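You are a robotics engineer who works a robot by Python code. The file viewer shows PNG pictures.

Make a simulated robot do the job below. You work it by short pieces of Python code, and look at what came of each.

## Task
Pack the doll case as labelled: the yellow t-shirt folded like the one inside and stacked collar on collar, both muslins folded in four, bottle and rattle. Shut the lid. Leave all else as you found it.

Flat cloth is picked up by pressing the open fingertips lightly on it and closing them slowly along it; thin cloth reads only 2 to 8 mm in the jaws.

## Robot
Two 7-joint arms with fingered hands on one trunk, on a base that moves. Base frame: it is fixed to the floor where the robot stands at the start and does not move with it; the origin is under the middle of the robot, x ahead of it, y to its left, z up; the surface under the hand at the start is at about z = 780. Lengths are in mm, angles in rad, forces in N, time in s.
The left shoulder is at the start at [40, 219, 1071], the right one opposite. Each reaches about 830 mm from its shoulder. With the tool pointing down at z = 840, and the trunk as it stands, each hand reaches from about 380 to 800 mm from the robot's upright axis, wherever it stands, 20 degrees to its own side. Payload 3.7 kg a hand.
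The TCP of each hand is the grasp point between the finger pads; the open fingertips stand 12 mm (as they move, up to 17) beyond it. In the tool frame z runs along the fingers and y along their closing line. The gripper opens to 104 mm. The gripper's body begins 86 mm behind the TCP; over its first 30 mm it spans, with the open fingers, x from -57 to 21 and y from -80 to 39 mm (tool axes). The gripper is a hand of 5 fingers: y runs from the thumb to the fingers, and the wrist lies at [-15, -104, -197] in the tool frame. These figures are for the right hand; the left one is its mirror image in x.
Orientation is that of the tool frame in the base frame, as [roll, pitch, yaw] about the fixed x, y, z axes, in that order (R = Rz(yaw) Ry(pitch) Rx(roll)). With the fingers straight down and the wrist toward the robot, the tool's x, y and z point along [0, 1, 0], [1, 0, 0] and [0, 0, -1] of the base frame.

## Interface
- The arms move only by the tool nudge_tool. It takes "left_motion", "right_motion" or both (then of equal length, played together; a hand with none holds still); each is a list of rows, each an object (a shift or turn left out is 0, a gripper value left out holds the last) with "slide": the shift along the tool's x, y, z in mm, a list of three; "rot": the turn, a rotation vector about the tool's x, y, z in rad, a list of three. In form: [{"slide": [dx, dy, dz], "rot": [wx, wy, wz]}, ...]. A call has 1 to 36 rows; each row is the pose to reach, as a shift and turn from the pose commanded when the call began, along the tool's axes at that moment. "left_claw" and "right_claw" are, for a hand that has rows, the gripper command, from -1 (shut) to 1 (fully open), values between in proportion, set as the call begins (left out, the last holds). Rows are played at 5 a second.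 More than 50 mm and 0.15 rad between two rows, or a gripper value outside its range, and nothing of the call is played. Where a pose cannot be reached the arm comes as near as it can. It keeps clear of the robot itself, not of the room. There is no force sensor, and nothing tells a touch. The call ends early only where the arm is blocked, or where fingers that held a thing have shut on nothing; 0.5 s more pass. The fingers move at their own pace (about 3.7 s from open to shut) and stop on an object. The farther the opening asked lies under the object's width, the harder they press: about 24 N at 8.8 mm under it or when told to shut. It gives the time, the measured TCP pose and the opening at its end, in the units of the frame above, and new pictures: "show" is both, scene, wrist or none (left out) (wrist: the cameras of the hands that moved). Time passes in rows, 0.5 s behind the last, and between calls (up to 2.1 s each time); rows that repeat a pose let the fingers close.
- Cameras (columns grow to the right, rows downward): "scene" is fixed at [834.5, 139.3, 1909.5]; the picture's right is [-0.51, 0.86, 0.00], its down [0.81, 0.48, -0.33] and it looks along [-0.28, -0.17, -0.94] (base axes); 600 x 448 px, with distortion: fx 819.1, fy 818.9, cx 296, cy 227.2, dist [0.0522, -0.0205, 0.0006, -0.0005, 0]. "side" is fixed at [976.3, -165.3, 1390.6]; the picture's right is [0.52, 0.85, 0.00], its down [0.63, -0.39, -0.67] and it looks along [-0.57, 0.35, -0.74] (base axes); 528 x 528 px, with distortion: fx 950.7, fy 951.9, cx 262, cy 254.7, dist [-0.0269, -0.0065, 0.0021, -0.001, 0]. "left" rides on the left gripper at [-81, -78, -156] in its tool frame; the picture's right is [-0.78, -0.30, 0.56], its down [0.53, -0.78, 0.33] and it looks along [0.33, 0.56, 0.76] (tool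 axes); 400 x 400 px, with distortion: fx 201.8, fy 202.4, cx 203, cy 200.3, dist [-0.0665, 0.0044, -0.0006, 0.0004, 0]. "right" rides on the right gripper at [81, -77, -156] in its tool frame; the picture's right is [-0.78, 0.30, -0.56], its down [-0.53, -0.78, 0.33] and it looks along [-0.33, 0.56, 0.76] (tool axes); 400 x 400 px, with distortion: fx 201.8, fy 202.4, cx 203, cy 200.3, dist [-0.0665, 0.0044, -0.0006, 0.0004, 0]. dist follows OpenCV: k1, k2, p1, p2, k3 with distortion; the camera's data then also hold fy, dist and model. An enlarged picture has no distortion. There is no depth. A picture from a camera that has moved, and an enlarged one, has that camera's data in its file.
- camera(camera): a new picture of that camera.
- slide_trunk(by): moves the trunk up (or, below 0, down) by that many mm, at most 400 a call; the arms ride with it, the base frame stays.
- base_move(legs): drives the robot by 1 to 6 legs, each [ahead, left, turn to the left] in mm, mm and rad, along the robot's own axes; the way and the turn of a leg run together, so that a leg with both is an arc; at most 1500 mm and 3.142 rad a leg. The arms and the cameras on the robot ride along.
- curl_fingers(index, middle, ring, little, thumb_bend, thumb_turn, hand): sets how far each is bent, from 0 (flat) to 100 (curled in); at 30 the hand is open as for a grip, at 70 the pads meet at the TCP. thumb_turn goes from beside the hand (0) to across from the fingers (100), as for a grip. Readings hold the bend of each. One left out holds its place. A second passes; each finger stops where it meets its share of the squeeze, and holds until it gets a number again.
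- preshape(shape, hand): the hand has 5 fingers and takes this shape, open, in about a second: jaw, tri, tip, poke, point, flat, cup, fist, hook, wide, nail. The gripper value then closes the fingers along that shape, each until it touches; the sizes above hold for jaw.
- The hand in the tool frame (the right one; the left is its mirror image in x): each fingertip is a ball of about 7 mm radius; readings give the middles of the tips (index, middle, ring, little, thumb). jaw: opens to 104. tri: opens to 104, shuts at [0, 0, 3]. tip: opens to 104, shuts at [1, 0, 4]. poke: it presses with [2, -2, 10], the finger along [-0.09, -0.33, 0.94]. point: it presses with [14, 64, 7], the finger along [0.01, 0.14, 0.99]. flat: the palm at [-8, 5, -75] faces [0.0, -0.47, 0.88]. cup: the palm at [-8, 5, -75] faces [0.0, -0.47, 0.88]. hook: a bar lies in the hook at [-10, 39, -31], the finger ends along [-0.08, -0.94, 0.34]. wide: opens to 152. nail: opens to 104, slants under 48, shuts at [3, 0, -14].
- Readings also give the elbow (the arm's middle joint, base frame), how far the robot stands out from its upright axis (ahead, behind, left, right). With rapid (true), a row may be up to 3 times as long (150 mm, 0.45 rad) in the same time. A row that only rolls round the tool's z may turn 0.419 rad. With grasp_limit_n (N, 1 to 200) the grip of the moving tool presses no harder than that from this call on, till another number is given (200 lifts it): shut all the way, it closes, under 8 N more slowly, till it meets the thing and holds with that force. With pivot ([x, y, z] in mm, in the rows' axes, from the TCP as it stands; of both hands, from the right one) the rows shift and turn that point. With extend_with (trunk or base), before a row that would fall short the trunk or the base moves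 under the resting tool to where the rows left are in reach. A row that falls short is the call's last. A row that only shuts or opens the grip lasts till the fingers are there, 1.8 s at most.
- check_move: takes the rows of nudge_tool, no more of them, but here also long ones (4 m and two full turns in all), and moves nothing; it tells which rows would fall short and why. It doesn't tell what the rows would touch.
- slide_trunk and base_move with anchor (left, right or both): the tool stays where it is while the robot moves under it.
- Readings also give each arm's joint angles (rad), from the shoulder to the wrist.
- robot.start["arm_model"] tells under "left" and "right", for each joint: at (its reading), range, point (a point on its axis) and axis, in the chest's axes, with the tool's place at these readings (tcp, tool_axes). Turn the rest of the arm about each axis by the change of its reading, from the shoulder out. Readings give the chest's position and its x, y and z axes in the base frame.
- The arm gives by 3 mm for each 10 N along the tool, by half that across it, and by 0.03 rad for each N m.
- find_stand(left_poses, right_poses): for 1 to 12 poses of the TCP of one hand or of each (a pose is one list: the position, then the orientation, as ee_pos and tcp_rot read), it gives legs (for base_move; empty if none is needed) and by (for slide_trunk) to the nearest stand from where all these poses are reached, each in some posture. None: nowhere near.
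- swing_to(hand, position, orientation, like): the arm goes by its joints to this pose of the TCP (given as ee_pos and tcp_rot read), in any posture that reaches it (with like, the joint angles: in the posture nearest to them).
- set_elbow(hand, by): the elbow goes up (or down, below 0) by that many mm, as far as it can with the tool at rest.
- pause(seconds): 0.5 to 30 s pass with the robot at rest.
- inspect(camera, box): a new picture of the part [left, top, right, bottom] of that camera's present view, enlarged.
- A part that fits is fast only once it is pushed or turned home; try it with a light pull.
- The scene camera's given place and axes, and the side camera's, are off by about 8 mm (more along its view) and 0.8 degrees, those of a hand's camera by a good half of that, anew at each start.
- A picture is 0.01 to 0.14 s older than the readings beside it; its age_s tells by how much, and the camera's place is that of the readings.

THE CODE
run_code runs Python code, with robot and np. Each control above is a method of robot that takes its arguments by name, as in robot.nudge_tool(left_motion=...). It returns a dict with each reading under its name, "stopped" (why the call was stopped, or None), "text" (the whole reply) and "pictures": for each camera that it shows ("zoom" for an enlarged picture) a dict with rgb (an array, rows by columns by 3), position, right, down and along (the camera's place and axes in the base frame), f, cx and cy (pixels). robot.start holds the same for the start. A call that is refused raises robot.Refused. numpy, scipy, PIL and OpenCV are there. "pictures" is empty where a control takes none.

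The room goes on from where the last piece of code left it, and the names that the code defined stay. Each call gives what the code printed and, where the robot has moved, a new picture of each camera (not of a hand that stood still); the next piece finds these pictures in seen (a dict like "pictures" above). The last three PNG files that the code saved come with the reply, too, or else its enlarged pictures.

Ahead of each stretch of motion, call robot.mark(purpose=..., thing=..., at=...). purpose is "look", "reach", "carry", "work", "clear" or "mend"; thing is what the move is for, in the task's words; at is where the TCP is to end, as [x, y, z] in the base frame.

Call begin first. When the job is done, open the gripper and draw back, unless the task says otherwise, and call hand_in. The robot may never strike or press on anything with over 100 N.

Request:
begin()

```text
The code runs in /workdir/runs/start0.
clock: 0.0
left_ee_pos: [528.9, 284.0, 907.1]
left_tcp_rot: [-3.14, -0.004, 1.56]
left_grip_width: 103.7
left_shape: jaw
left_bend: [30.0, 30.0, 30.0, 30.0, 30.0, 97.0]
left_fingertips: [[-6.0, 57.1, 3.8], [10.9, 58.9, 3.5], [28.4, 59.7, -0.6], [43.1, 56.5, -18.9], [0.2, -59.0, 2.7]]
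left_joint angles: [0.84, 0.74, -0.394, 1.88, 0.768, -1.716, 0.492]
left_elbow: [230.1, 428.0, 925.1]
right_ee_pos: [453.8, -192.5, 982.9]
right_tcp_rot: [3.133, -0.005, 1.569]
right_grip_width: 103.7
right_shape: jaw
right_bend: [30.0, 30.0, 30.0, 30.0, 30.0, 97.0]
right_fingertips: [[6.0, 58.0, 3.1], [-10.9, 58.7, 3.7], [-28.1, 59.1, 0.2], [-42.8, 56.7, -19.4], [-0.3, -59.2, 1.7]]
right_joint angles: [1.52, 0.923, -1.103, 2.155, -1.974, 1.686, -2.028]
right_elbow: [246.1, -461.0, 1070.1]
trunk travel left (down, up): [-309.0, 163.0]
robot x, y, heading: [1.1, -0.0, 0.0]
stands out: [610.0, 390.0, 510.0, 530.0]
chest position: [1.7, 0.2, 1070.8]
chest axes: [[1.0, 0.0, -0.0017], [0.0, 1.0, -0.0001], [0.0017, 0.0001, 1.0]]
at 0 s; pictures: scene, right, left, side
```

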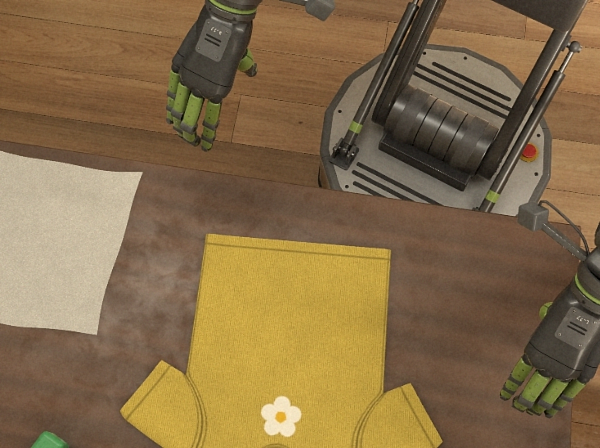

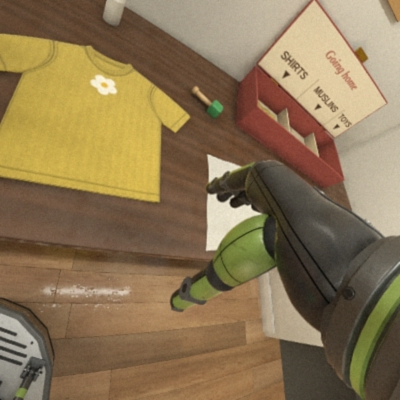

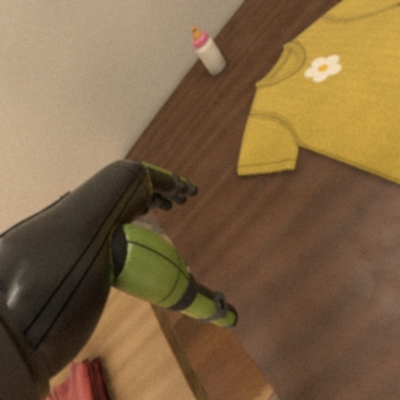

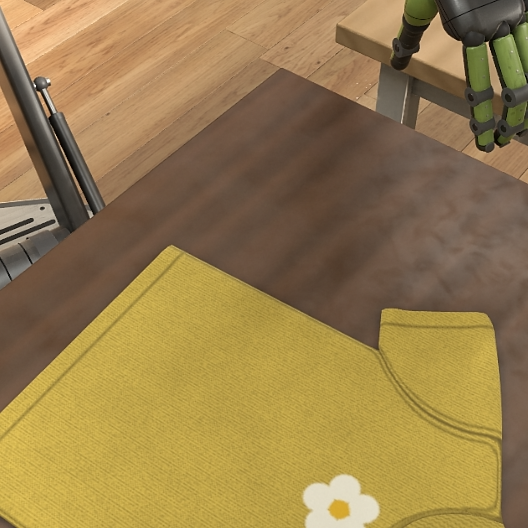

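```python
import json
print(robot.start.keys())
for k,v in robot.start['pictures'].items():
    print(k, {a:(b if a!='rgb' else b.shape) for a,b in v.items()})
print(robot.start['arm_model'])
print(robot.start['text'])
r=robot.inspect(camera='right', box=[220,0,400,200])
r=robot.inspect(camera='left', box=[0,250,200,400])
r=robot.inspect(camera='right', box=[180,130,400,350])
```

```text
dict_keys(['stopped', 'text', 'clock', 'left_ee_pos', 'left_tcp_rot', 'left_grip_width', 'left_shape', 'left_bend', 'left_fingertips', 'left_joint angles', 'left_elbow', 'right_ee_pos', 'right_tcp_rot', 'right_grip_width', 'right_shape', 'right_bend', 'right_fingertips', 'right_joint angles', 'right_elbow', 'trunk travel left (down, up)', 'robot x, y, heading', 'stands out', 'chest position', 'chest axes', 'pictures', 'arm_model'])
scene {'position': array([ 834.5,  139.3, 1909.5]), 'right': array([-0.5099,  0.8602,  0.    ]), 'down': array([ 0.8124,  0.4816, -0.3286]), 'along': array([-0.2827, -0.1676, -0.9445]), 'f': 819.1, 'cx': 296.0, 'cy': 227.2, 'fy': 818.9, 'dist': array([ 0.0522, -0.0205,  0.0006, -0.0005,  0.    ]), 'model': 'radial', 'age_s': 0.035, 'rgb': (448, 600, 3)}
right {'position': array([ 375.1, -110.8, 1137.1]), 'right': array([ 0.2903, -0.7803,  0.554 ]), 'down': array([-0.7753, -0.5311, -0.3417]), 'along': array([ 0.5609, -0.3303, -0.7591]), 'f': 201.8, 'cx': 203.0, 'cy': 200.3, 'fy': 202.4, 'dist': array([-0.0665,  0.0044, -0.0006,  0.0004,  0.    ]), 'model': 'radial', 'age_s': 0.042, 'rgb': (400, 400, 3)}
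left {'position': array([ 450.5,  202.6, 1062.8]), 'right': array([-0.3046, -0.7707, -0.5597]), 'down': array([-0.7719,  0.5439, -0.3291]), 'along': array([ 0.5581,  0.3318, -0.7606]), 'f': 201.8, 'cx': 203.0, 'cy': 200.3, 'fy': 202.4, 'dist': array([-0.0665,  0.0044, -0.0006,  0.0004,  0.    ]), 'model': 'radial', 'age_s': 0.047, 'rgb': (400, 400, 3)}
side {'position': array([ 976.3, -165.3, 1390.6]), 'right': array([0.5226, 0.8526, 0.    ]), 'down': array([ 0.6309, -0.3867, -0.6726]), 'along': array([-0.5734,  0.3515, -0.74  ]), 'f': 950.7, 'cx': 262.0, 'cy': 254.7, 'fy': 951.9, 'dist': array([-0.0269, -0.0065,  0.0021, -0.001 ,  0.    ]), 'model': 'radial', 'age_s': 0.045, 'rgb': (528, 528, 3)}
{'left': {'at': [0.83881, 0.74072, -0.39514, 1.87989, 0.76794, -1.71514, 0.49271], 'range': [[-1.15192, 2.96706], [-0.40143, 2.56563], [-2.56563, 2.56563], [0.03491, 2.51327], [-2.86234, 2.86234], [-2.00713, 2.00713], [-3.00197, 3.00197]], 'point': [[38.2, 150.5, 0.7], [38.2, 219.0, 0.7], [90.5, 283.2, -46.2], [228.8, 427.4, -145.2], [300.7, 393.9, -91.5], [420.9, 299.1, 35.8], [454.1, 298.9, -8.0]], 'axis': [[0.0, -1.0, -0.0001], [0.6672, -0.0001, 0.7449], [-0.5497, -0.6749, 0.4923], [0.2071, -0.681, -0.7023], [-0.6037, 0.476, -0.6396], [-0.3858, -0.8765, -0.2881], [-0.6036, 0.0036, 0.7973]], 'slides': [False, False, False, False, False, False, False], 'tcp': [525.7, 283.7, -161.2], 'tool_axes': [[0.0099, 0.9999, 0.003], [0.9999, -0.0099, 0.0022], [0.0023, 0.0029, -1.0]]}, 'right': {'at': [1.52088, 0.92363, -1.10357, 2.15548, -1.97467, 1.68529, -2.02807], 'range': [[-1.15192, 2.96706], [-0.40143, 2.56563], [-2.56563, 2.56563], [0.03491, 2.51327], [-2.86234, 2.86234], [-2.00713, 2.00713], [-3.00197, 3.00197]], 'point': [[38.2, -150.8, 0.6], [38.2, -219.3, 0.6], [95.5, -295.2, -2.2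], [243.9, -461.6, -0.3], [288.2, -385.6, 37.8], [343.7, -208.6, 110.0], [377.3, -208.5, 66.5]], 'axis': [[0.0, -1.0, -0.0001], [-0.0482, 0.0001, -0.9988], [0.6022, -0.7978, -0.0292], [-0.316, -0.2718, 0.909], [0.279, 0.8891, 0.3628], [-0.7097, 0.4454, -0.5458], [0.6108, 0.0029, -0.7918]], 'slides': [False, False, False, False, False, False, False], 'tcp': [450.4, -192.8, -86.0], 'tool_axes': [[0.0017, 1.0, 0.005], [0.9999, -0.0017, 0.0113], [0.0113, 0.005, -0.9999]]}}
clock: 0.0
left_ee_pos: [528.9, 284.0, 907.1]
left_tcp_rot: [-3.14, -0.004, 1.56]
left_grip_width: 103.7
left_shape: jaw
left_bend: [30.0, 30.0, 30.0, 30.0, 30.0, 97.0]
left_fingertips: [[-6.0, 57.1, 3.8], [10.9, 58.9, 3.5], [28.4, 59.7, -0.6], [43.1, 56.5, -18.9], [0.2, -59.0, 2.7]]
left_joint angles: [0.84, 0.74, -0.394, 1.88, 0.768, -1.716, 0.492]
left_elbow: [230.1, 428.0, 925.1]
right_ee_pos: [453.8, -192.5, 982.9]
right_tcp_rot: [3.133, -0.005, 1.569]
right_grip_width: 103.7
right_shape: jaw
right_bend: [30.0, 30.0, 30.0, 30.0, 30.0, 97.0]
right_fingertips: [[6.0, 58.0, 3.1], [-10.9, 58.7, 3.7], [-28.1, 59.1, 0.2], [-42.8, 56.7, -19.4], [-0.3, -59.2, 1.7]]
right_joint angles: [1.52, 0.923, -1.103, 2.155, -1.974, 1.686, -2.028]
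right_elbow: [246.1, -461.0, 1070.1]
trunk travel left (down, up): [-309.0, 163.0]
robot x, y, heading: [1.1, -0.0, 0.0]
stands out: [610.0, 390.0, 510.0, 530.0]
chest position: [1.7, 0.2, 1070.8]
chest axes: [[1.0, 0.0, -0.0017], [0.0, 1.0, -0.0001], [0.0017, 0.0001, 1.0]]
at 0 s; pictures: 002_zoom.png, 003_zoom.png, 004_zoom.png
```

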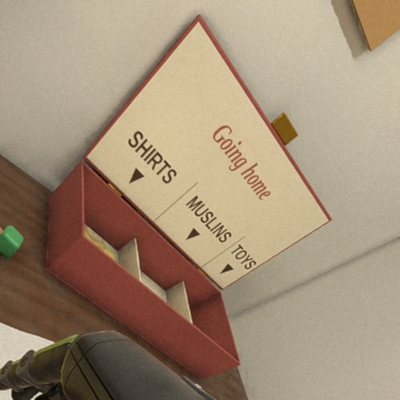

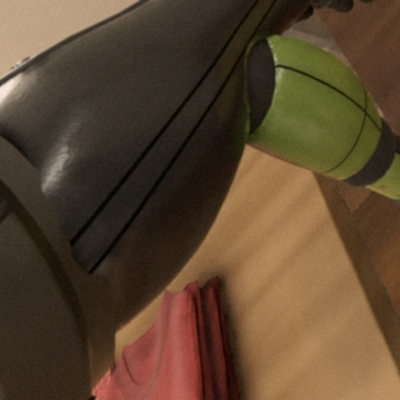

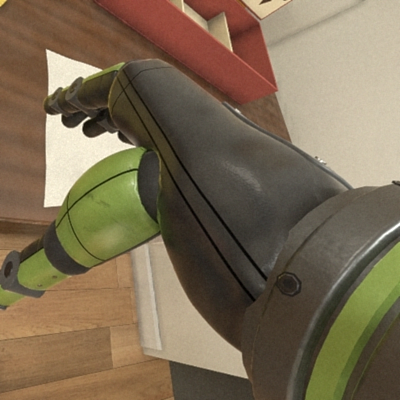

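```python
import cv2, numpy as np
from PIL import Image, ImageDraw
from scipy.spatial.transform import Rotation as Rot
def Kof(c): return np.array([[c['f'],0,c['cx']],[0,c.get('fy',c['f']),c['cy']],[0,0,1.]])
def Rof(c): return np.array([c['right'],c['down'],c['along']],float)
def dof(c):
    d=c.get('dist',None)
    return np.zeros(5) if d is None else np.array(d,float)
def proj(c,P):
    P=np.atleast_2d(np.array(P,float)); q=(P-np.array(c['position']))@Rof(c).T
    x=q[:,0]/q[:,2]; y=q[:,1]/q[:,2]; d=dof(c); r2=x*x+y*y
    k=1+d[0]*r2+d[1]*r2**2+d[4]*r2**3
    xd=x*k+2*d[2]*x*y+d[3]*(r2+2*x*x); yd=y*k+d[2]*(r2+2*y*y)+2*d[3]*x*y
    u=np.stack([c['f']*xd+c['cx'],c.get('fy',c['f'])*yd+c['cy']],1)
    u[(q[:,2]<=0)|(r2>3.5)]=-1e4
    return u
def ray(c,uv):
    p=cv2.undistortPointsIter(np.array([[uv]],float),Kof(c),dof(c),None,None,(cv2.TERM_CRITERIA_COUNT|cv2.TERM_CRITERIA_EPS,50,1e-9))[0,0]
    d=np.array([p[0],p[1],1.])@Rof(c); return d/np.linalg.norm(d)
def bp(c,uv,z=780):
    d=ray(c,uv); o=np.array(c['position'],float); return o+d*(z-o[2])/d[2]
def tri(obs):
    A=np.zeros((3,3)); b=np.zeros(3)
    for c,uv in obs:
        d=ray(c,uv); M=np.eye(3)-np.outer(d,d); A+=M; b+=M@np.array(c['position'])
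    P=np.linalg.solve(A,b)
    res=[np.linalg.norm(np.cross(P-np.array(c['position']),ray(c,uv))) for c,uv in obs]
    return P.round(1),np.round(res,1)
def ortho(c,x0,x1,y0,y1,z=780,s=1.0,grid=50):
    # up = +x, left = +y
    H=int((x1-x0)*s); W=int((y1-y0)*s)
    xs=x1-(np.arange(H)+.5)/s; ys=y1-(np.arange(W)+.5)/s
    X,Y=np.meshgrid(xs,ys,indexing='ij')
    u=proj(c,np.stack([X.ravel(),Y.ravel(),np.full(X.size,z)],1)).astype(np.float32)
    im=cv2.remap(np.ascontiguousarray(c['rgb']),u[:,0].reshape(H,W),u[:,1].reshape(H,W),cv2.INTER_CUBIC)
    if grid:
        ov=im.copy()
        for x in range(int(np.ceil(x0/grid)*grid),int(x1)+1,grid):
            r=int((x1-x)*s); cv2.line(ov,(0,r),(W,r),(0,255,255),1); cv2.putText(im,str(x),(2,r-2),0,0.4,(255,255,255),1);cv2.putText(ov,str(x),(2,r-2),0,0.4,(255,255,255),1)
        for y in range(int(np.ceil(y0/grid)*grid),int(y1)+1,grid):
            q=int((y1-y)*s); cv2.line(ov,(q,0),(q,H),(0,255,255),1); cv2.putText(im,str(y),(q+2,H-4),0,0.4,(255,255,255),1);cv2.putText(ov,str(y),(q+2,H-4),0,0.4,(255,255,255),1)
        im=cv2.addWeighted(im,0.75,ov,0.25,0)
    return im
def save(im,n): Image.fromarray(im).save(n)
S0=robot.start['pictures']
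save(ortho(S0['scene'],200,900,-500,500,s=1.1),'o1.png')
save(ortho(S0['right'],200,1100,-1000,400,s=0.9,grid=100),'o2.png')
save(ortho(S0['left'],100,1100,-300,1000,s=0.9,grid=100),'o3.png')
```

```text
at 0 s; pictures: o1.png, o2.png, o3.png
```

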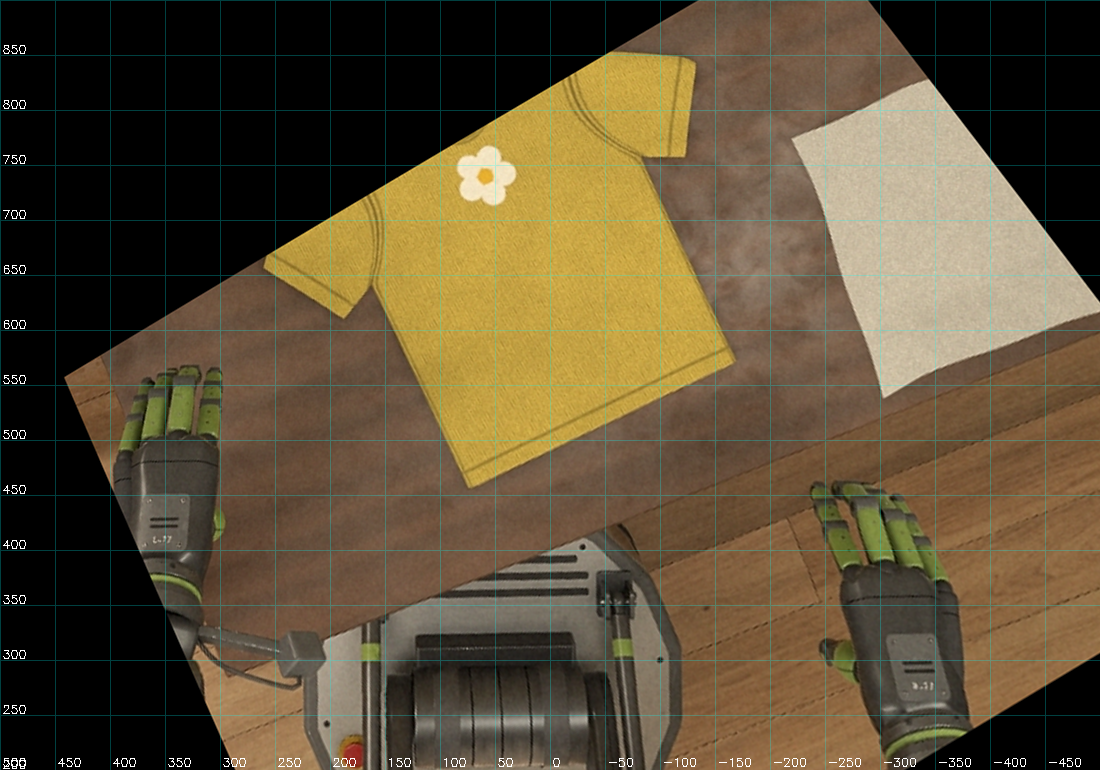

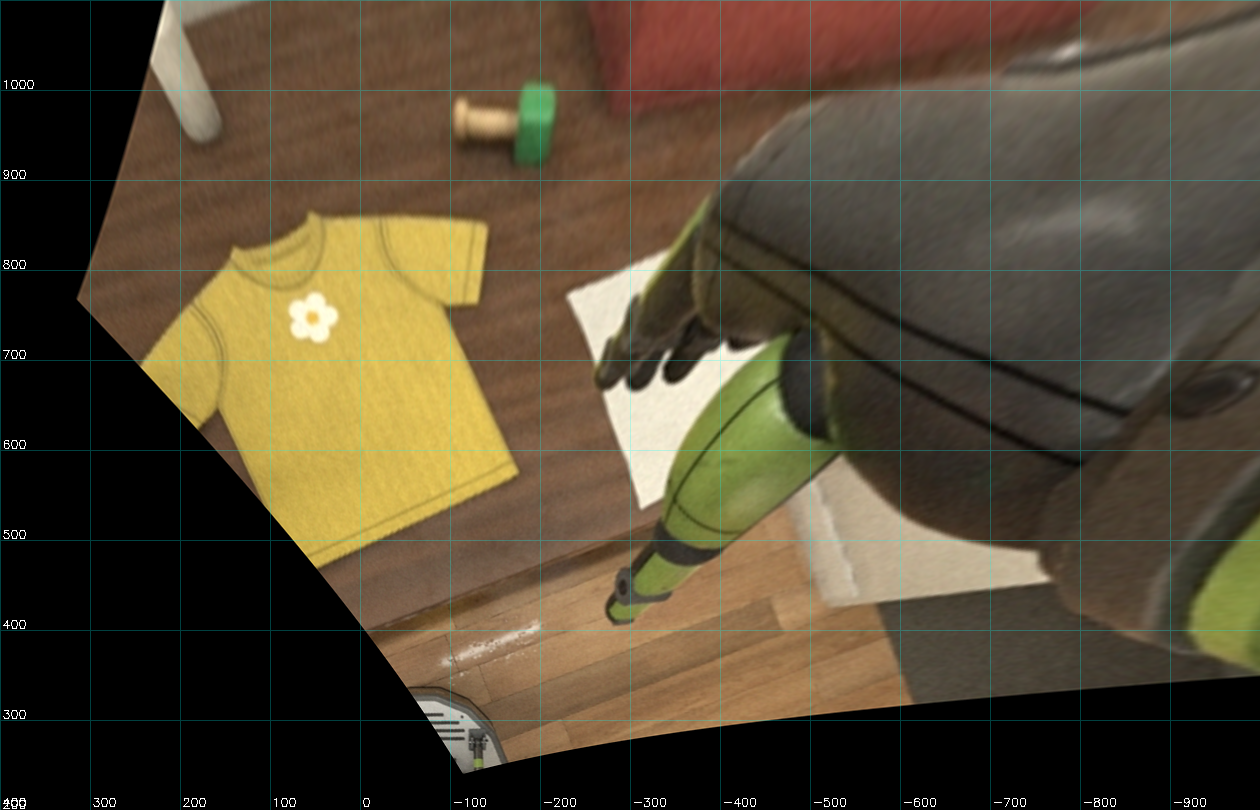

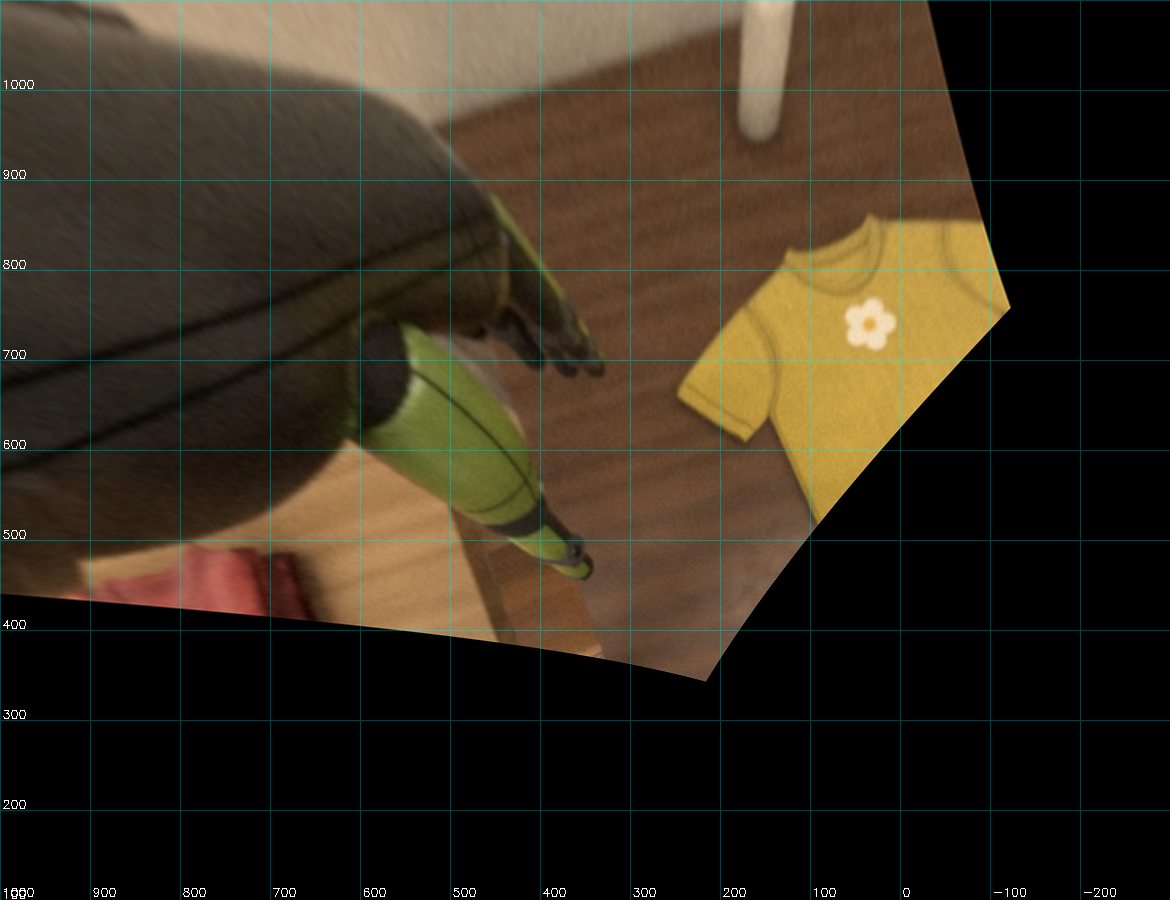

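```python
Z1=robot.inspect(camera='right', box=[245,85,325,165])['pictures']['zoom']
Z2=robot.inspect(camera='right', box=[175,70,245,140])['pictures']['zoom']
Z3=robot.inspect(camera='left', box=[170,15,245,90])['pictures']['zoom']
print({a:b for a,b in Z1.items() if a!='rgb'})
```

```text
{'position': array([ 375.1, -110.8, 1137.1]), 'right': array([ 0.2903, -0.7803,  0.554 ]), 'down': array([-0.7753, -0.5311, -0.3417]), 'along': array([ 0.5609, -0.3303, -0.7591]), 'f': 942.3, 'cx': -197.2, 'cy': 563.6, 'age_s': 0.042}
at 0 s; pictures: 005_zoom.png, 006_zoom.png, 007_zoom.png
```

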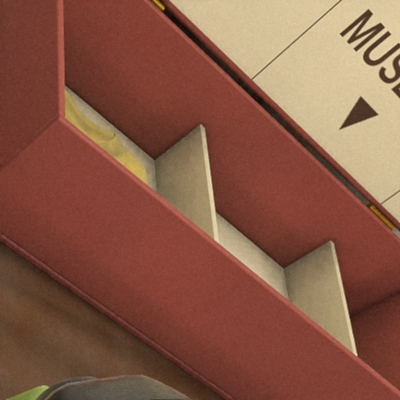

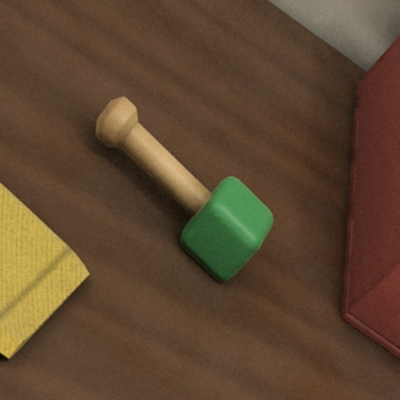

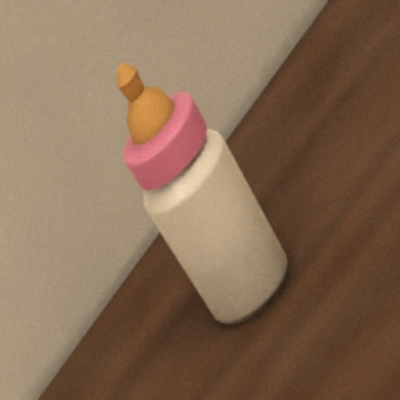

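```python
Z4=robot.inspect(camera='right', box=[225,55,355,195])['pictures']['zoom']
im=cv2.resize(Z4['rgb'],None,fx=2.5,fy=2.5,interpolation=cv2.INTER_CUBIC); save(im,'a.png')
print(Z4['rgb'].shape)
print('FLB',bp(Z2,(345,317)), 'BLB',bp(Z2,(357,85)))
for z in (840,860,880,900): print(z,bp(Z1,(62,120),z))
sc=S0['scene']
print([bp(sc,p).round(0) for p in [(0,150),(143,172),(320,187),(520,215),(570,420)]])
sd=S0['side']
print([bp(sd,p).round(0) for p in [(282,68),(0,290),(527,182),(172,245),(383,309),(490,312),(379,350),(339,509)]])
```

```text
(400, 400, 3)
FLB [ 972.47010734 -284.62470196  780.        ] BLB [1203.3630284  -233.78015935  780.        ]
840 [1045.28892487 -307.32231244  840.        ]
860 [1000.1735479  -294.09294102  860.        ]
880 [ 955.05817093 -280.8635696   880.        ]
900 [ 909.94279396 -267.63419818  900.        ]
[array([ 617., -505.,  780.]), array([ 538., -302.,  780.]), array([424., -63., 780.]), array([313., 211., 780.]), array([544., 394., 780.])]
[array([287., 282., 780.]), array([422., -84., 780.]), array([554., 384., 780.]), array([452.,  64., 780.]), array([607., 178., 780.]), array([656., 252., 780.]), array([639., 151., 780.]), array([736.,  45., 780.])]
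at 0 s; pictures: a.png
```

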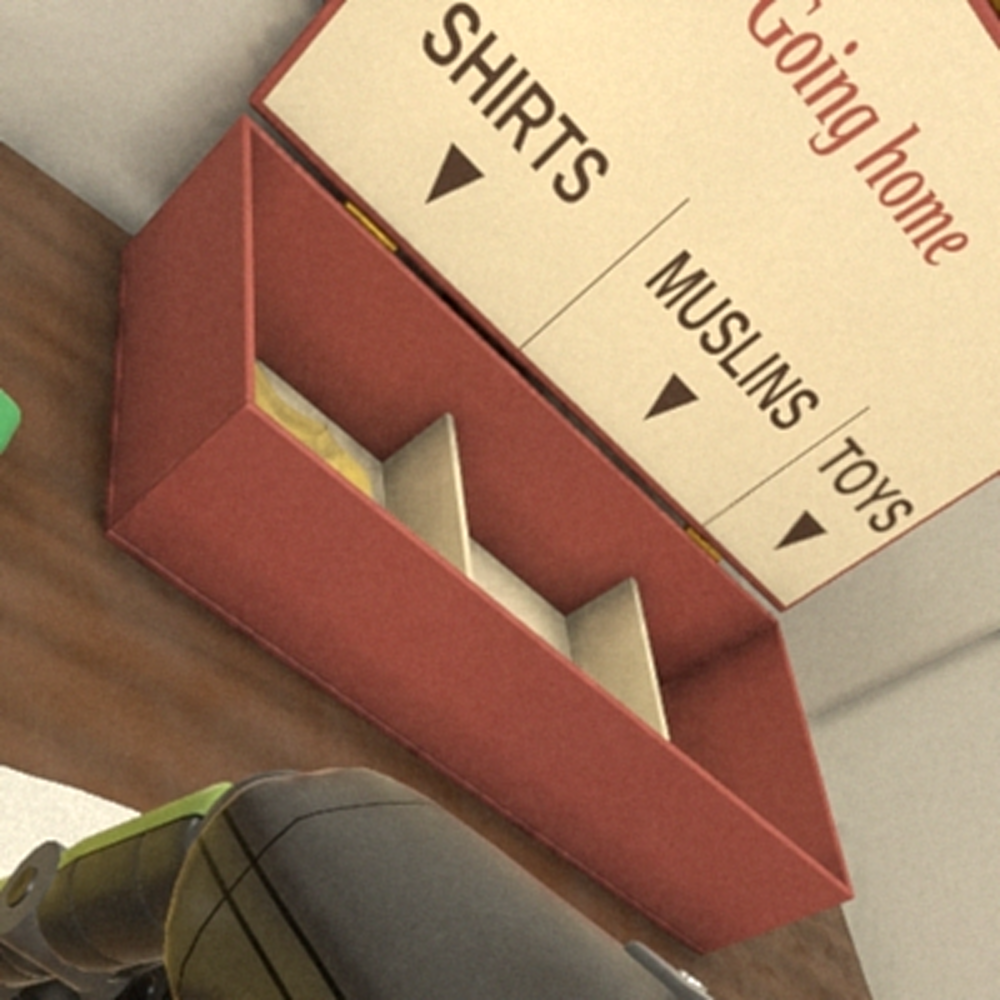

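```python
def q(u,v): return (u/2.5-0.3,v/2.5-0.3)
FLB=bp(Z4,q(107,534)); FRB=bp(Z4,q(703,955)); BLB=bp(Z4,q(122,252))
print(FLB,FRB,BLB,np.linalg.norm(FRB-FLB),np.linalg.norm(BLB-FLB))
for z in (865,870,875,880):
    print(z,[bp(Z4,q(*p),z).round(0)[:2] for p in [(247,404),(853,897),(780,615),(245,115)]])
print('table right edge',bp(Z4,q(845,910)),bp(Z4,q(878,998)), 'back', bp(Z4,q(0,143)), bp(Z4,q(125,235)))
for z in (840,850,860): print(z,[bp(Z4,q(*p),z).round(0)[:2] for p in [(450,413),(636,578)]])
```

```text
[ 972.53162246 -283.93334173  780.        ] [1078.75947702 -806.52411005  780.        ] [1204.08011234 -233.14608593  780.        ] 533.2780402529006 237.05283908898312
865 [array([ 988., -288.]), array([1096., -823.]), array([1348., -779.]), array([1230., -238.])]
870 [array([ 977., -285.]), array([1083., -810.]), array([1330., -766.]), array([1214., -236.])]
875 [array([ 965., -282.]), array([1069., -796.]), array([1312., -754.]), array([1198., -233.])]
880 [array([ 954., -278.]), array([1056., -783.]), array([1294., -742.]), array([1183., -231.])]
table right edge [ 1291.77150652 -1026.62678908   780.        ] [ 1221.22775317 -1060.15571457   780.        ] back [1192.2486751  -142.53770671  780.        ] [1222.56483572 -230.71542297  780.        ]
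840 [array([1226., -447.]), array([1266., -640.])]
850 [array([1197., -436.]), array([1236., -622.])]
860 [array([1169., -425.]), array([1206., -604.])]
at 0 s; pictures: none, as the robot has not moved
```

```python
rc=S0['right']
TH=np.radians(21.5); U=np.array([np.cos(TH),np.sin(TH),0]); V=np.array([-np.sin(TH),np.cos(TH),0])
def uv(P): P=np.array(P,float); return np.array([P[:2]@U[:2],P[:2]@V[:2]]).round(0)
for p in [(258,265),(263,335),(278,338),(283,398),(320,345)]:
    P=bp(rc,p,0); print(p,P.round(0),uv(P))
for z in (150,200,250,300):
    print(z,[bp(sc,p,z).round(0)[:2] for p in [(320,150),(550,160),(430,45),(345,90)]])
print('pivot',tri([(sc,(345,152)),(rc,(33,368))]))
Z5=robot.inspect(camera='right', box=[200,230,370,400])['pictures']['zoom']
Z6=robot.inspect(camera='scene', box=[300,0,600,224])['pictures']['zoom']
Z7=robot.inspect(camera='right', box=[0,230,170,400])['pictures']['zoom']
```

```text
(258, 265) [  994. -1249.     0.] [  467. -1526.]
(263, 335) [  533. -1405.     0.] [  -19. -1503.]
(278, 338) [  552. -1570.     0.] [  -62. -1663.]
(283, 398) [  197. -1695.     0.] [ -438. -1649.]
(320, 345) [  626. -2151.     0.] [ -206. -2230.]
150 [array([ 114., -222.]), array([-137.,  252.]), array([-268., -131.]), array([ -54., -250.])]
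200 [array([ 134., -212.]), array([-109.,  248.]), array([-236., -124.]), array([ -29., -239.])]
250 [array([ 155., -202.]), array([-81., 245.]), array([-205., -116.]), array([  -3., -228.])]
300 [array([ 175., -192.]), array([-54., 242.]), array([-174., -108.]), array([  22., -217.])]
pivot (array([ 131.5, -156.2,  244.7]), array([4.6, 4.6]))
at 0 s; pictures: 009_zoom.png, 010_zoom.png, 011_zoom.png
```

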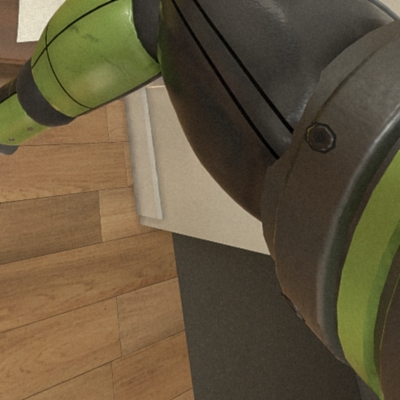

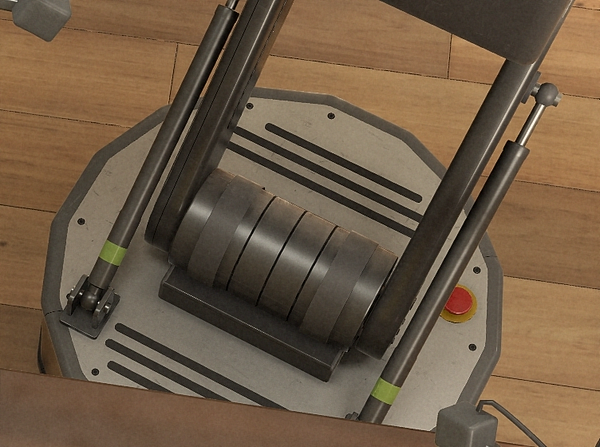

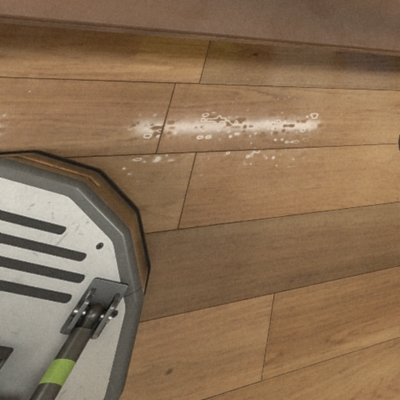

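```python
from scipy.spatial.transform import Slerp
from scipy.interpolate import PchipInterpolator
LAST={'r':robot.start}
def RR(rpy): return Rot.from_euler('xyz',rpy).as_matrix()
def rpy(R): return Rot.from_matrix(R).as_euler('xyz')
def meas(h,r=None):
    r=r or LAST['r']; return np.array(r[h+'_ee_pos'],float),RR(r[h+'_tcp_rot'])
CMD={h:meas(h) for h in ('left','right')}
def sync(r,hands=('left','right')):
    LAST['r']=r
    for h in hands: CMD[h]=meas(h,r)
def Rz(a): return Rot.from_rotvec([0,0,a]).as_matrix()
def down(yaw_deg,pitch=0,roll=0):
    # tool y points to heading yaw; pitch>0 tips the fingers toward +y(tool) ; roll about tool y
    a=np.radians(yaw_deg); R=Rz(a)@np.array([[0,1,0],[1,0,0],[0,0,-1.]]).T
    return R@Rot.from_rotvec([-np.radians(pitch),0,0]).as_matrix()@Rot.from_rotvec([0,np.radians(roll),0]).as_matrix()
def torows(h,poses):
    p0,R0=CMD[h]
    return [{'slide':[float(x) for x in R0.T@(np.array(p,float)-p0)],'rot':[float(x) for x in Rot.from_matrix(R0.T@R).as_rotvec()]} for p,R in poses]
def ang(A,B): return np.linalg.norm(Rot.from_matrix(A.T@B).as_rotvec())
def dense(start,keys,smooth=True,N=400):
    ps=[np.array(start[0],float)]+[np.array(k[0],float) for k in keys]; Rs=[start[1]]+[k[1] for k in keys]
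    d=[max(np.linalg.norm(ps[i+1]-ps[i]),ang(Rs[i],Rs[i+1])*300,1e-3) for i in range(len(keys))]
    t=np.r_[0,np.cumsum(d)]; tt=np.linspace(0,t[-1],N)
    P=PchipInterpolator(t,np.array(ps))(tt) if smooth and len(ps)>2 else np.stack([np.interp(tt,t,np.array(ps)[:,i]) for i in range(3)],1)
    Q=Slerp(t,Rot.from_matrix(np.array(Rs)))(tt)
    return P,Q
def path(h,keys,step=40,astep=0.12,n=None,start=None,smooth=True,ease=True):
    P,Q=dense(start or CMD[h],keys,smooth)
    c=np.maximum(np.linalg.norm(np.diff(P,axis=0),axis=1)/step,(Q[:-1].inv()*Q[1:]).magnitude()/astep)
    s=np.r_[0,np.cumsum(c+1e-9)]
    if n is None: n=max(1,int(np.ceil(s[-1]))+(1 if ease and s[-1]>2 else 0))
    w=np.ones(n)
    if ease and n>3: w[0]=w[-1]=0.5
    g=np.cumsum(w)/w.sum()*s[-1]; f=np.interp(g,s,np.arange(len(s)))
    sl=Slerp(np.arange(len(s)),Q)
    return [(np.array([np.interp(x,np.arange(len(s)),P[:,i]) for i in range(3)]),sl(min(x,len(s)-1)).as_matrix()) for x in f]
def both(kl,kr,**kw):
    n=max(len(path('left',kl,**kw)),len(path('right',kr,**kw)))
    return path('left',kl,n=n,**kw),path('right',kr,n=n,**kw)
def brief(r):
    s=f"t={r.get('clock')} stopped={r.get('stopped')}"
    for h in ('left','right'):
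        if h+'_ee_pos' in r:
            p,R=meas(h,r)
            s+=f"\n {h}: {p} err={np.round(p-CMD[h][0],1)} aerr={ang(R,CMD[h][1]):.3f} w={r[h+'_grip_width']} q={r[h+'_joint angles']} el={r[h+'_elbow']}"
    s+=f"\n base {r.get('robot x, y, heading')} chest {r.get('chest position')}"
    print(s)
def go(L=None,R=None,lc=None,rc=None,show=None,quiet=False,**kw):
    a=dict(kw)
    if L: a['left_motion']=torows('left',L)
    if R: a['right_motion']=torows('right',R)
    if lc is not None: a['left_claw']=lc
    if rc is not None: a['right_claw']=rc
    if show: a['show']=show
    r=robot.nudge_tool(**a); LAST['r']=r
    if L: CMD['left']=(np.array(L[-1][0],float),L[-1][1])
    if R: CMD['right']=(np.array(R[-1][0],float),R[-1][1])
    if not quiet: brief(r)
    if r['stopped']: print(r['text']); raise RuntimeError('stopped')
    return r
def chk(L=None,R=None):
    a={}
    if L: a['left_motion']=torows('left',L)
    if R: a['right_motion']=torows('right',R)
    r=robot.check_move(**a); print(r['text']); return r
def leg_to(x,y,hd):
    x0,y0,h0=LAST['r']['robot x, y, heading']; th=hd-h0
    d=Rz(-h0)[:2,:2]@np.array([x-x0,y-y0])
    M=np.eye(2) if abs(th)<1e-4 else np.array([[np.sin(th),-(1-np.cos(th))],[1-np.cos(th),np.sin(th)]])/th
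    a,l=np.linalg.solve(M,d); return [float(a),float(l),float(th)]
print(rpy(down(0)), down(0,20)[:,2])
robot.mark(purpose='reach',thing='yellow t-shirt',at=[625,-205,983])
r=robot.base_move(legs=[leg_to(133,-223,0.433)]); sync(r); print(r['text'])
```

```text
[3.14159265 0.         1.57079633] [ 0.34202014  0.         -0.93969262]
clock: 2.3
left_ee_pos: [495.4, 256.8, 906.9]
left_tcp_rot: [-3.138, -0.004, 1.99]
left_grip_width: 103.7
left_shape: jaw
left_bend: [30.0, 30.0, 30.0, 30.0, 30.0, 97.0]
left_fingertips: [[-6.0, 57.1, 3.8], [10.9, 58.9, 3.5], [28.4, 59.7, -0.6], [43.1, 56.5, -18.9], [0.2, -59.0, 2.7]]
left_joint angles: [0.84, 0.738, -0.396, 1.878, 0.768, -1.716, 0.492]
left_elbow: [164.0, 263.9, 924.9]
right_ee_pos: [625.3, -207.8, 982.5]
right_tcp_rot: [3.135, -0.005, 1.999]
right_grip_width: 103.7
right_shape: jaw
right_bend: [30.0, 30.0, 30.0, 30.0, 30.0, 97.0]
right_fingertips: [[6.0, 58.0, 3.1], [-10.9, 58.7, 3.7], [-28.1, 59.1, 0.2], [-42.8, 56.7, -19.4], [-0.3, -59.2, 1.7]]
right_joint angles: [1.52, 0.925, -1.103, 2.154, -1.974, 1.684, -2.03]
right_elbow: [547.1, -539.2, 1070.1]
trunk travel left (down, up): [-309.0, 163.0]
robot x, y, heading: [128.3, -222.3, 0.43]
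stands out: [610.0, 390.0, 510.0, 530.0]
chest position: [133.8, -220.3, 1070.6]
chest axes: [[0.9095, 0.4158, -0.0019], [-0.4158, 0.9095, 0.0004], [0.0019, 0.0005, 1.0]]
at 2 s; pictures: scene, right, left, side
```

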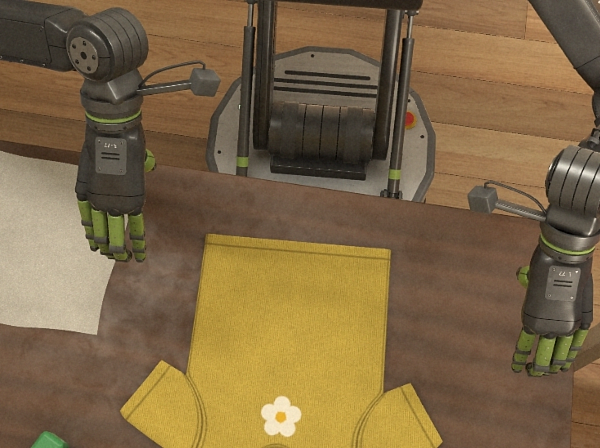

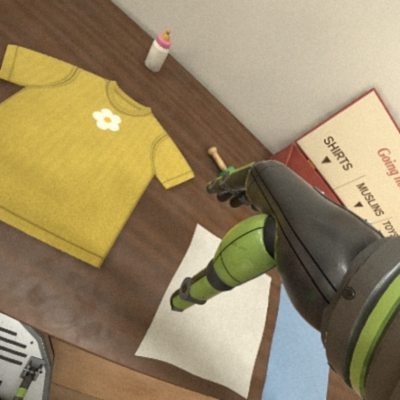

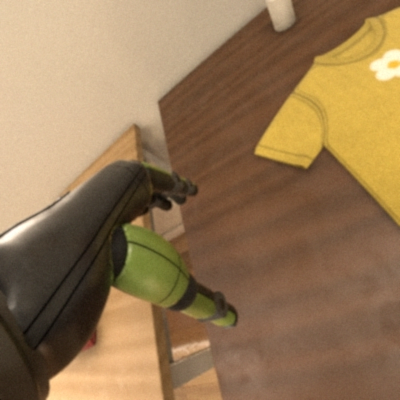

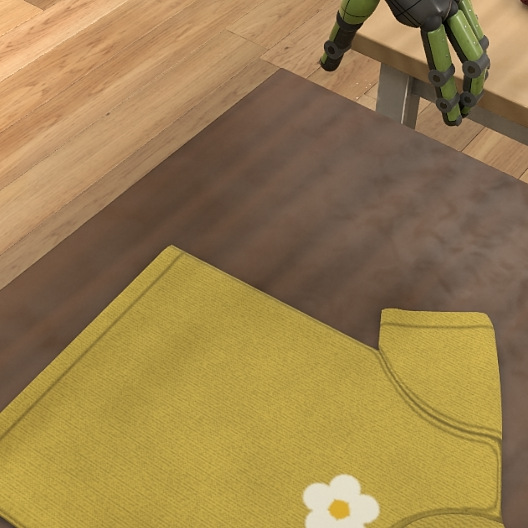

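```python
S1=dict(seen)
def handcam(h,p,R):
    c0=S0[h]; p0,R0=meas(h,robot.start)
    T=R@R0.T; c=dict(c0); c['position']=np.array(p)+T@(c0['position']-p0)
    for k in ('right','down','along'): c[k]=T@c0[k]
    return c
pts=np.array([[977,-285,872],[1083,-810,872],[1318,-762,872],[1214,-236,872],[1110,-365,790]])
for p,yaw,pit in [((930,-450,1080),-20,0),((950,-450,1060),-25,0),((930,-470,1070),-35,0),((900,-440,1080),-20,-10),((960,-420,1060),-10,0)]:
    R=down(yaw,pit); c=handcam('right',p,R)
    print(p,yaw,pit,c['position'].round(0),proj(c,pts).round(0).tolist())
    chk(R=[(np.array(p),R)])
```

```text
(930, -450, 1080) -20 0 [ 885. -346. 1234.] [[33.0, 215.0], [267.0, 217.0], [248.0, 147.0], [49.0, 90.0], [100.0, 176.0]]
every row is in reach
right fingertips at the last pose, as now bent (base frame): [[985.0, -465.0, 1079.0], [980.0, -481.0, 1078.0], [974.0, -497.0, 1082.0], [967.0, -511.0, 1101.0], [873.0, -431.0, 1079.0]]
(950, -450, 1060) -25 0 [ 915. -343. 1214.] [[22.0, 235.0], [269.0, 211.0], [245.0, 138.0], [26.0, 92.0], [92.0, 182.0]]
right hand would fall short: row 1 (row 1: the arm is stretched; short by 6.0 mm and 0.017 rad; the last pose is in reach with the trunk moved by 50.0 mm; with extend_with the robot looks for a place from which the rows are in reach)
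right fingertips at the last pose, as now bent (base frame): [[1003.0, -470.0, 1059.0], [997.0, -486.0, 1058.0], [990.0, -501.0, 1062.0], [982.0, -514.0, 1081.0], [895.0, -426.0, 1059.0]]
(930, -470, 1070) -35 0 [ 914. -358. 1224.] [[-2.0, 245.0], [250.0, 184.0], [219.0, 113.0], [-27.0, 93.0], [64.0, 180.0]]
every row is in reach
right fingertips at the last pose, as now bent (base frame): [[979.0, -499.0, 1069.0], [970.0, -514.0, 1068.0], [960.0, -528.0, 1071.0], [950.0, -539.0, 1090.0], [880.0, -437.0, 1069.0]]
(900, -440, 1080) -20 -10 [ 882. -346. 1246.] [[62.0, 180.0], [284.0, 194.0], [272.0, 120.0], [73.0, 57.0], [122.0, 145.0]]
every row is in reach
right fingertips at the last pose, as now bent (base frame): [[953.0, -455.0, 1068.0], [948.0, -471.0, 1067.0], [943.0, -487.0, 1071.0], [939.0, -502.0, 1090.0], [843.0, -421.0, 1090.0]]
(960, -420, 1060) -10 0 [ 898. -325. 1214.] [[58.0, 221.0], [287.0, 252.0], [274.0, 177.0], [93.0, 101.0], [126.0, 189.0]]
right hand would fall short: row 1 (row 1: the arm is stretched; short by 13.0 mm and 0.017 rad; the last pose is in reach with the trunk moved by 50.0 mm; with extend_with the robot looks for a place from which the rows are in reach)
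right fingertips at the last pose, as now bent (base frame): [[1017.0, -425.0, 1059.0], [1015.0, -442.0, 1058.0], [1012.0, -459.0, 1062.0], [1007.0, -473.0, 1081.0], [900.0, -411.0, 1059.0]]
at 2 s; pictures: scene, side
```

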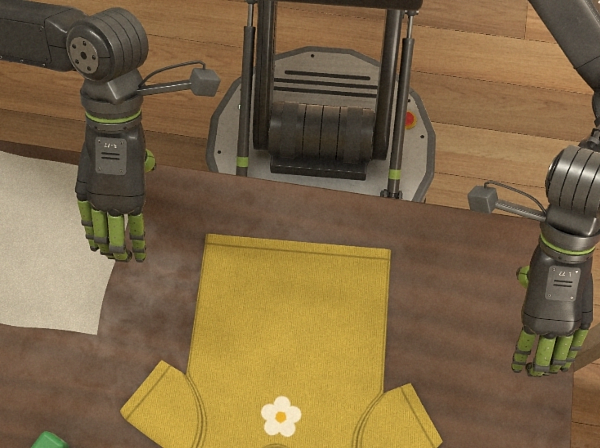

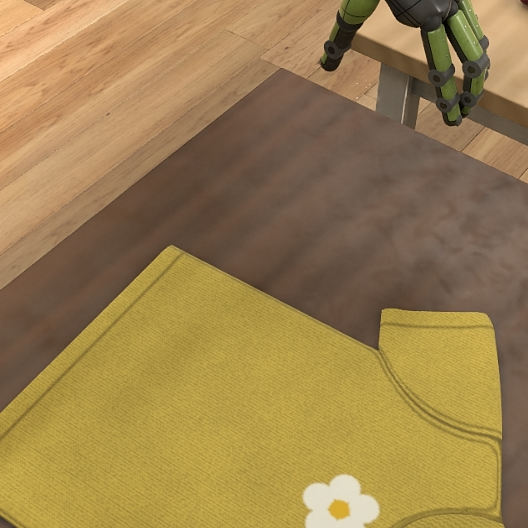

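```python
tgt=(np.array([900,-440,1080.]),down(-20,-10))
P=path('right',[tgt],step=45,astep=0.13)
robot.mark(purpose='look',thing='folded shirt inside the case',at=[900,-440,1080])
r=go(R=P,show='wrist')
C1=r['pictures']['right']
Zc=robot.inspect(camera='right', box=[55,70,185,200])['pictures']['zoom']
Zd=robot.inspect(camera='right', box=[85,105,160,180])['pictures']['zoom']
save(cv2.resize(Zc['rgb'],None,fx=2.5,fy=2.5,interpolation=cv2.INTER_CUBIC),'a.png')
save(cv2.resize(Zd['rgb'],None,fx=2.5,fy=2.5,interpolation=cv2.INTER_CUBIC),'b.png')
```

```text
t=5.2 stopped=None
 left: [495.  256.7 907.2] err=[-0.4 -0.1  0.3] aerr=0.002 w=103.7 q=[0.838, 0.74, -0.394, 1.881, 0.768, -1.716, 0.494] el=[163.0, 264.0, 924.8]
 right: [ 900.  -440.6 1080.6] err=[ 0.  -0.6  0.6] aerr=0.002 w=103.7 q=[1.951, 0.501, -1.052, 0.134, -2.396, 1.543, -2.815] el=[555.0, -418.9, 1187.9]
 base [128.4, -222.4, 0.43] chest [134.1, -220.2, 1071.3]
at 5 s; pictures: scene, right, side, a.png, b.png
```

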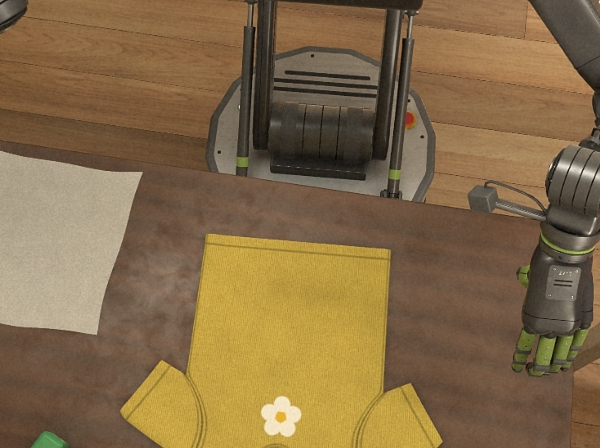

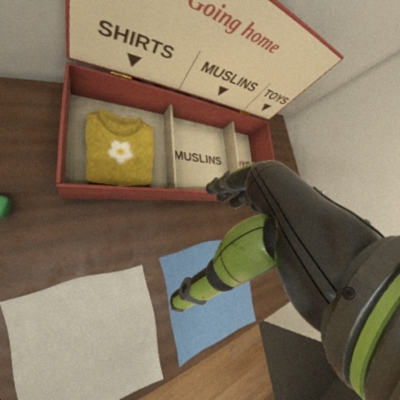

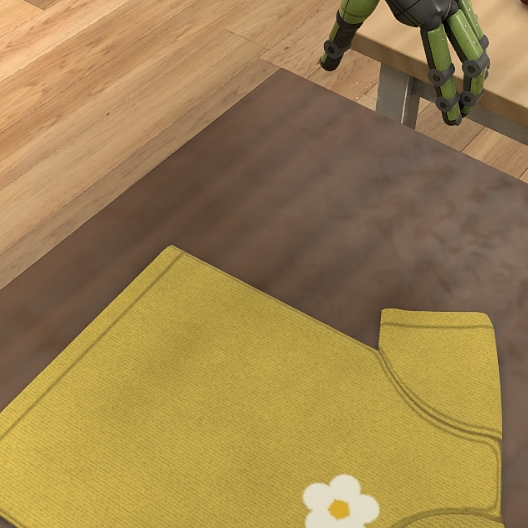

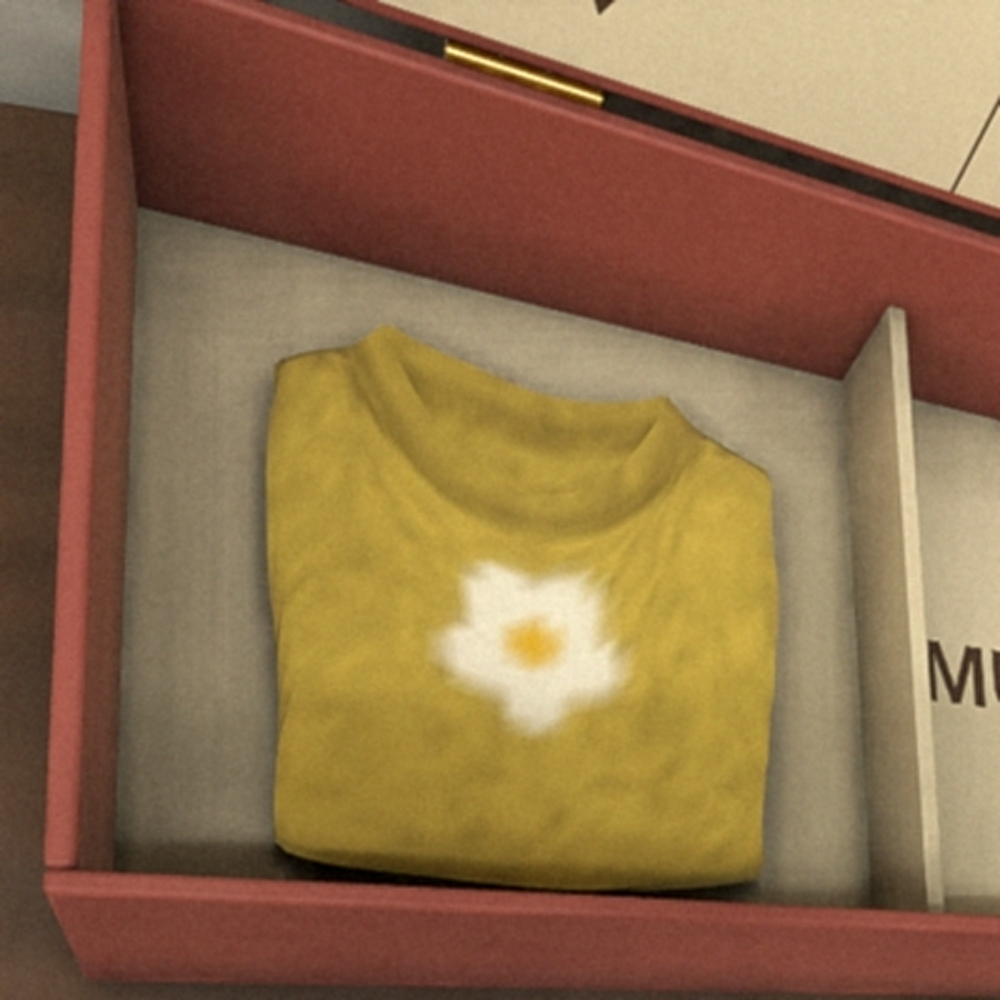

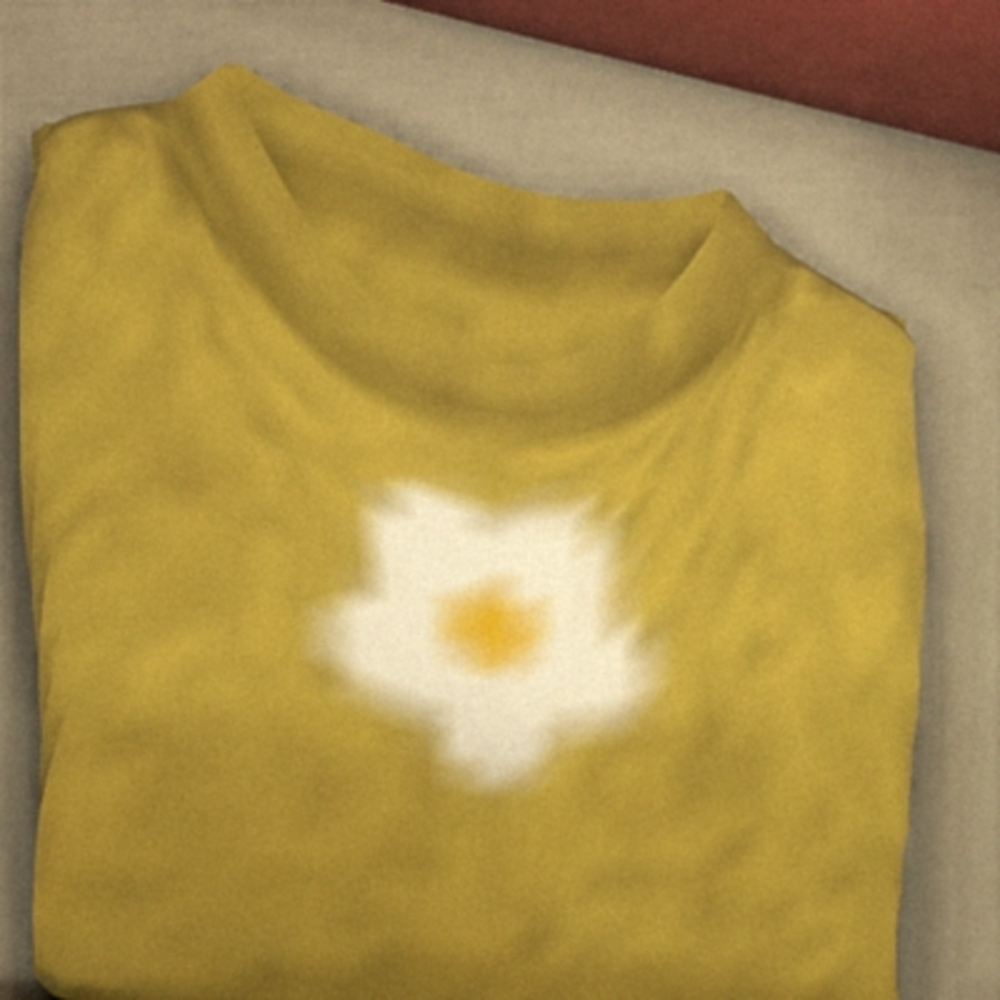

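```python
Ze=robot.inspect(camera='right', box=[40,40,300,300])['pictures']['zoom']
Zf=robot.inspect(camera='right', box=[0,230,170,400])['pictures']['zoom']
Zg=robot.inspect(camera='right', box=[140,225,290,375])['pictures']['zoom']
Zh=robot.inspect(camera='right', box=[150,80,290,220])['pictures']['zoom']
def big(Z,n,k=2.5): save(cv2.resize(Z['rgb'],None,fx=k,fy=k,interpolation=cv2.INTER_CUBIC),n)
big(Ze,'a.png'); big(Zh,'b.png')
save(ortho(C1,450,1400,-1000,-150,s=1.1),'c.png')
print(tri([(Z4,q(247,404)),(Zc,q(45,870))]), tri([(Z4,q(107,534)),(Zc,q(85,978))]), tri([(Z4,q(450,413)),(Zc,q(897,310))]), tri([(Z4,q(384,462)),(Zc,q(843,380))]))
```

```text
(array([ 968. , -280.6,  874.5]), array([1.6, 1.6])) (array([ 962.4, -279.8,  786.5]), array([1.1, 1.1])) (array([1230.8, -448.6,  838.5]), array([0.4, 0.4])) (array([1231.2, -446. ,  791.7]), array([1.3, 1.3]))
at 5 s; pictures: a.png, b.png, c.png
```

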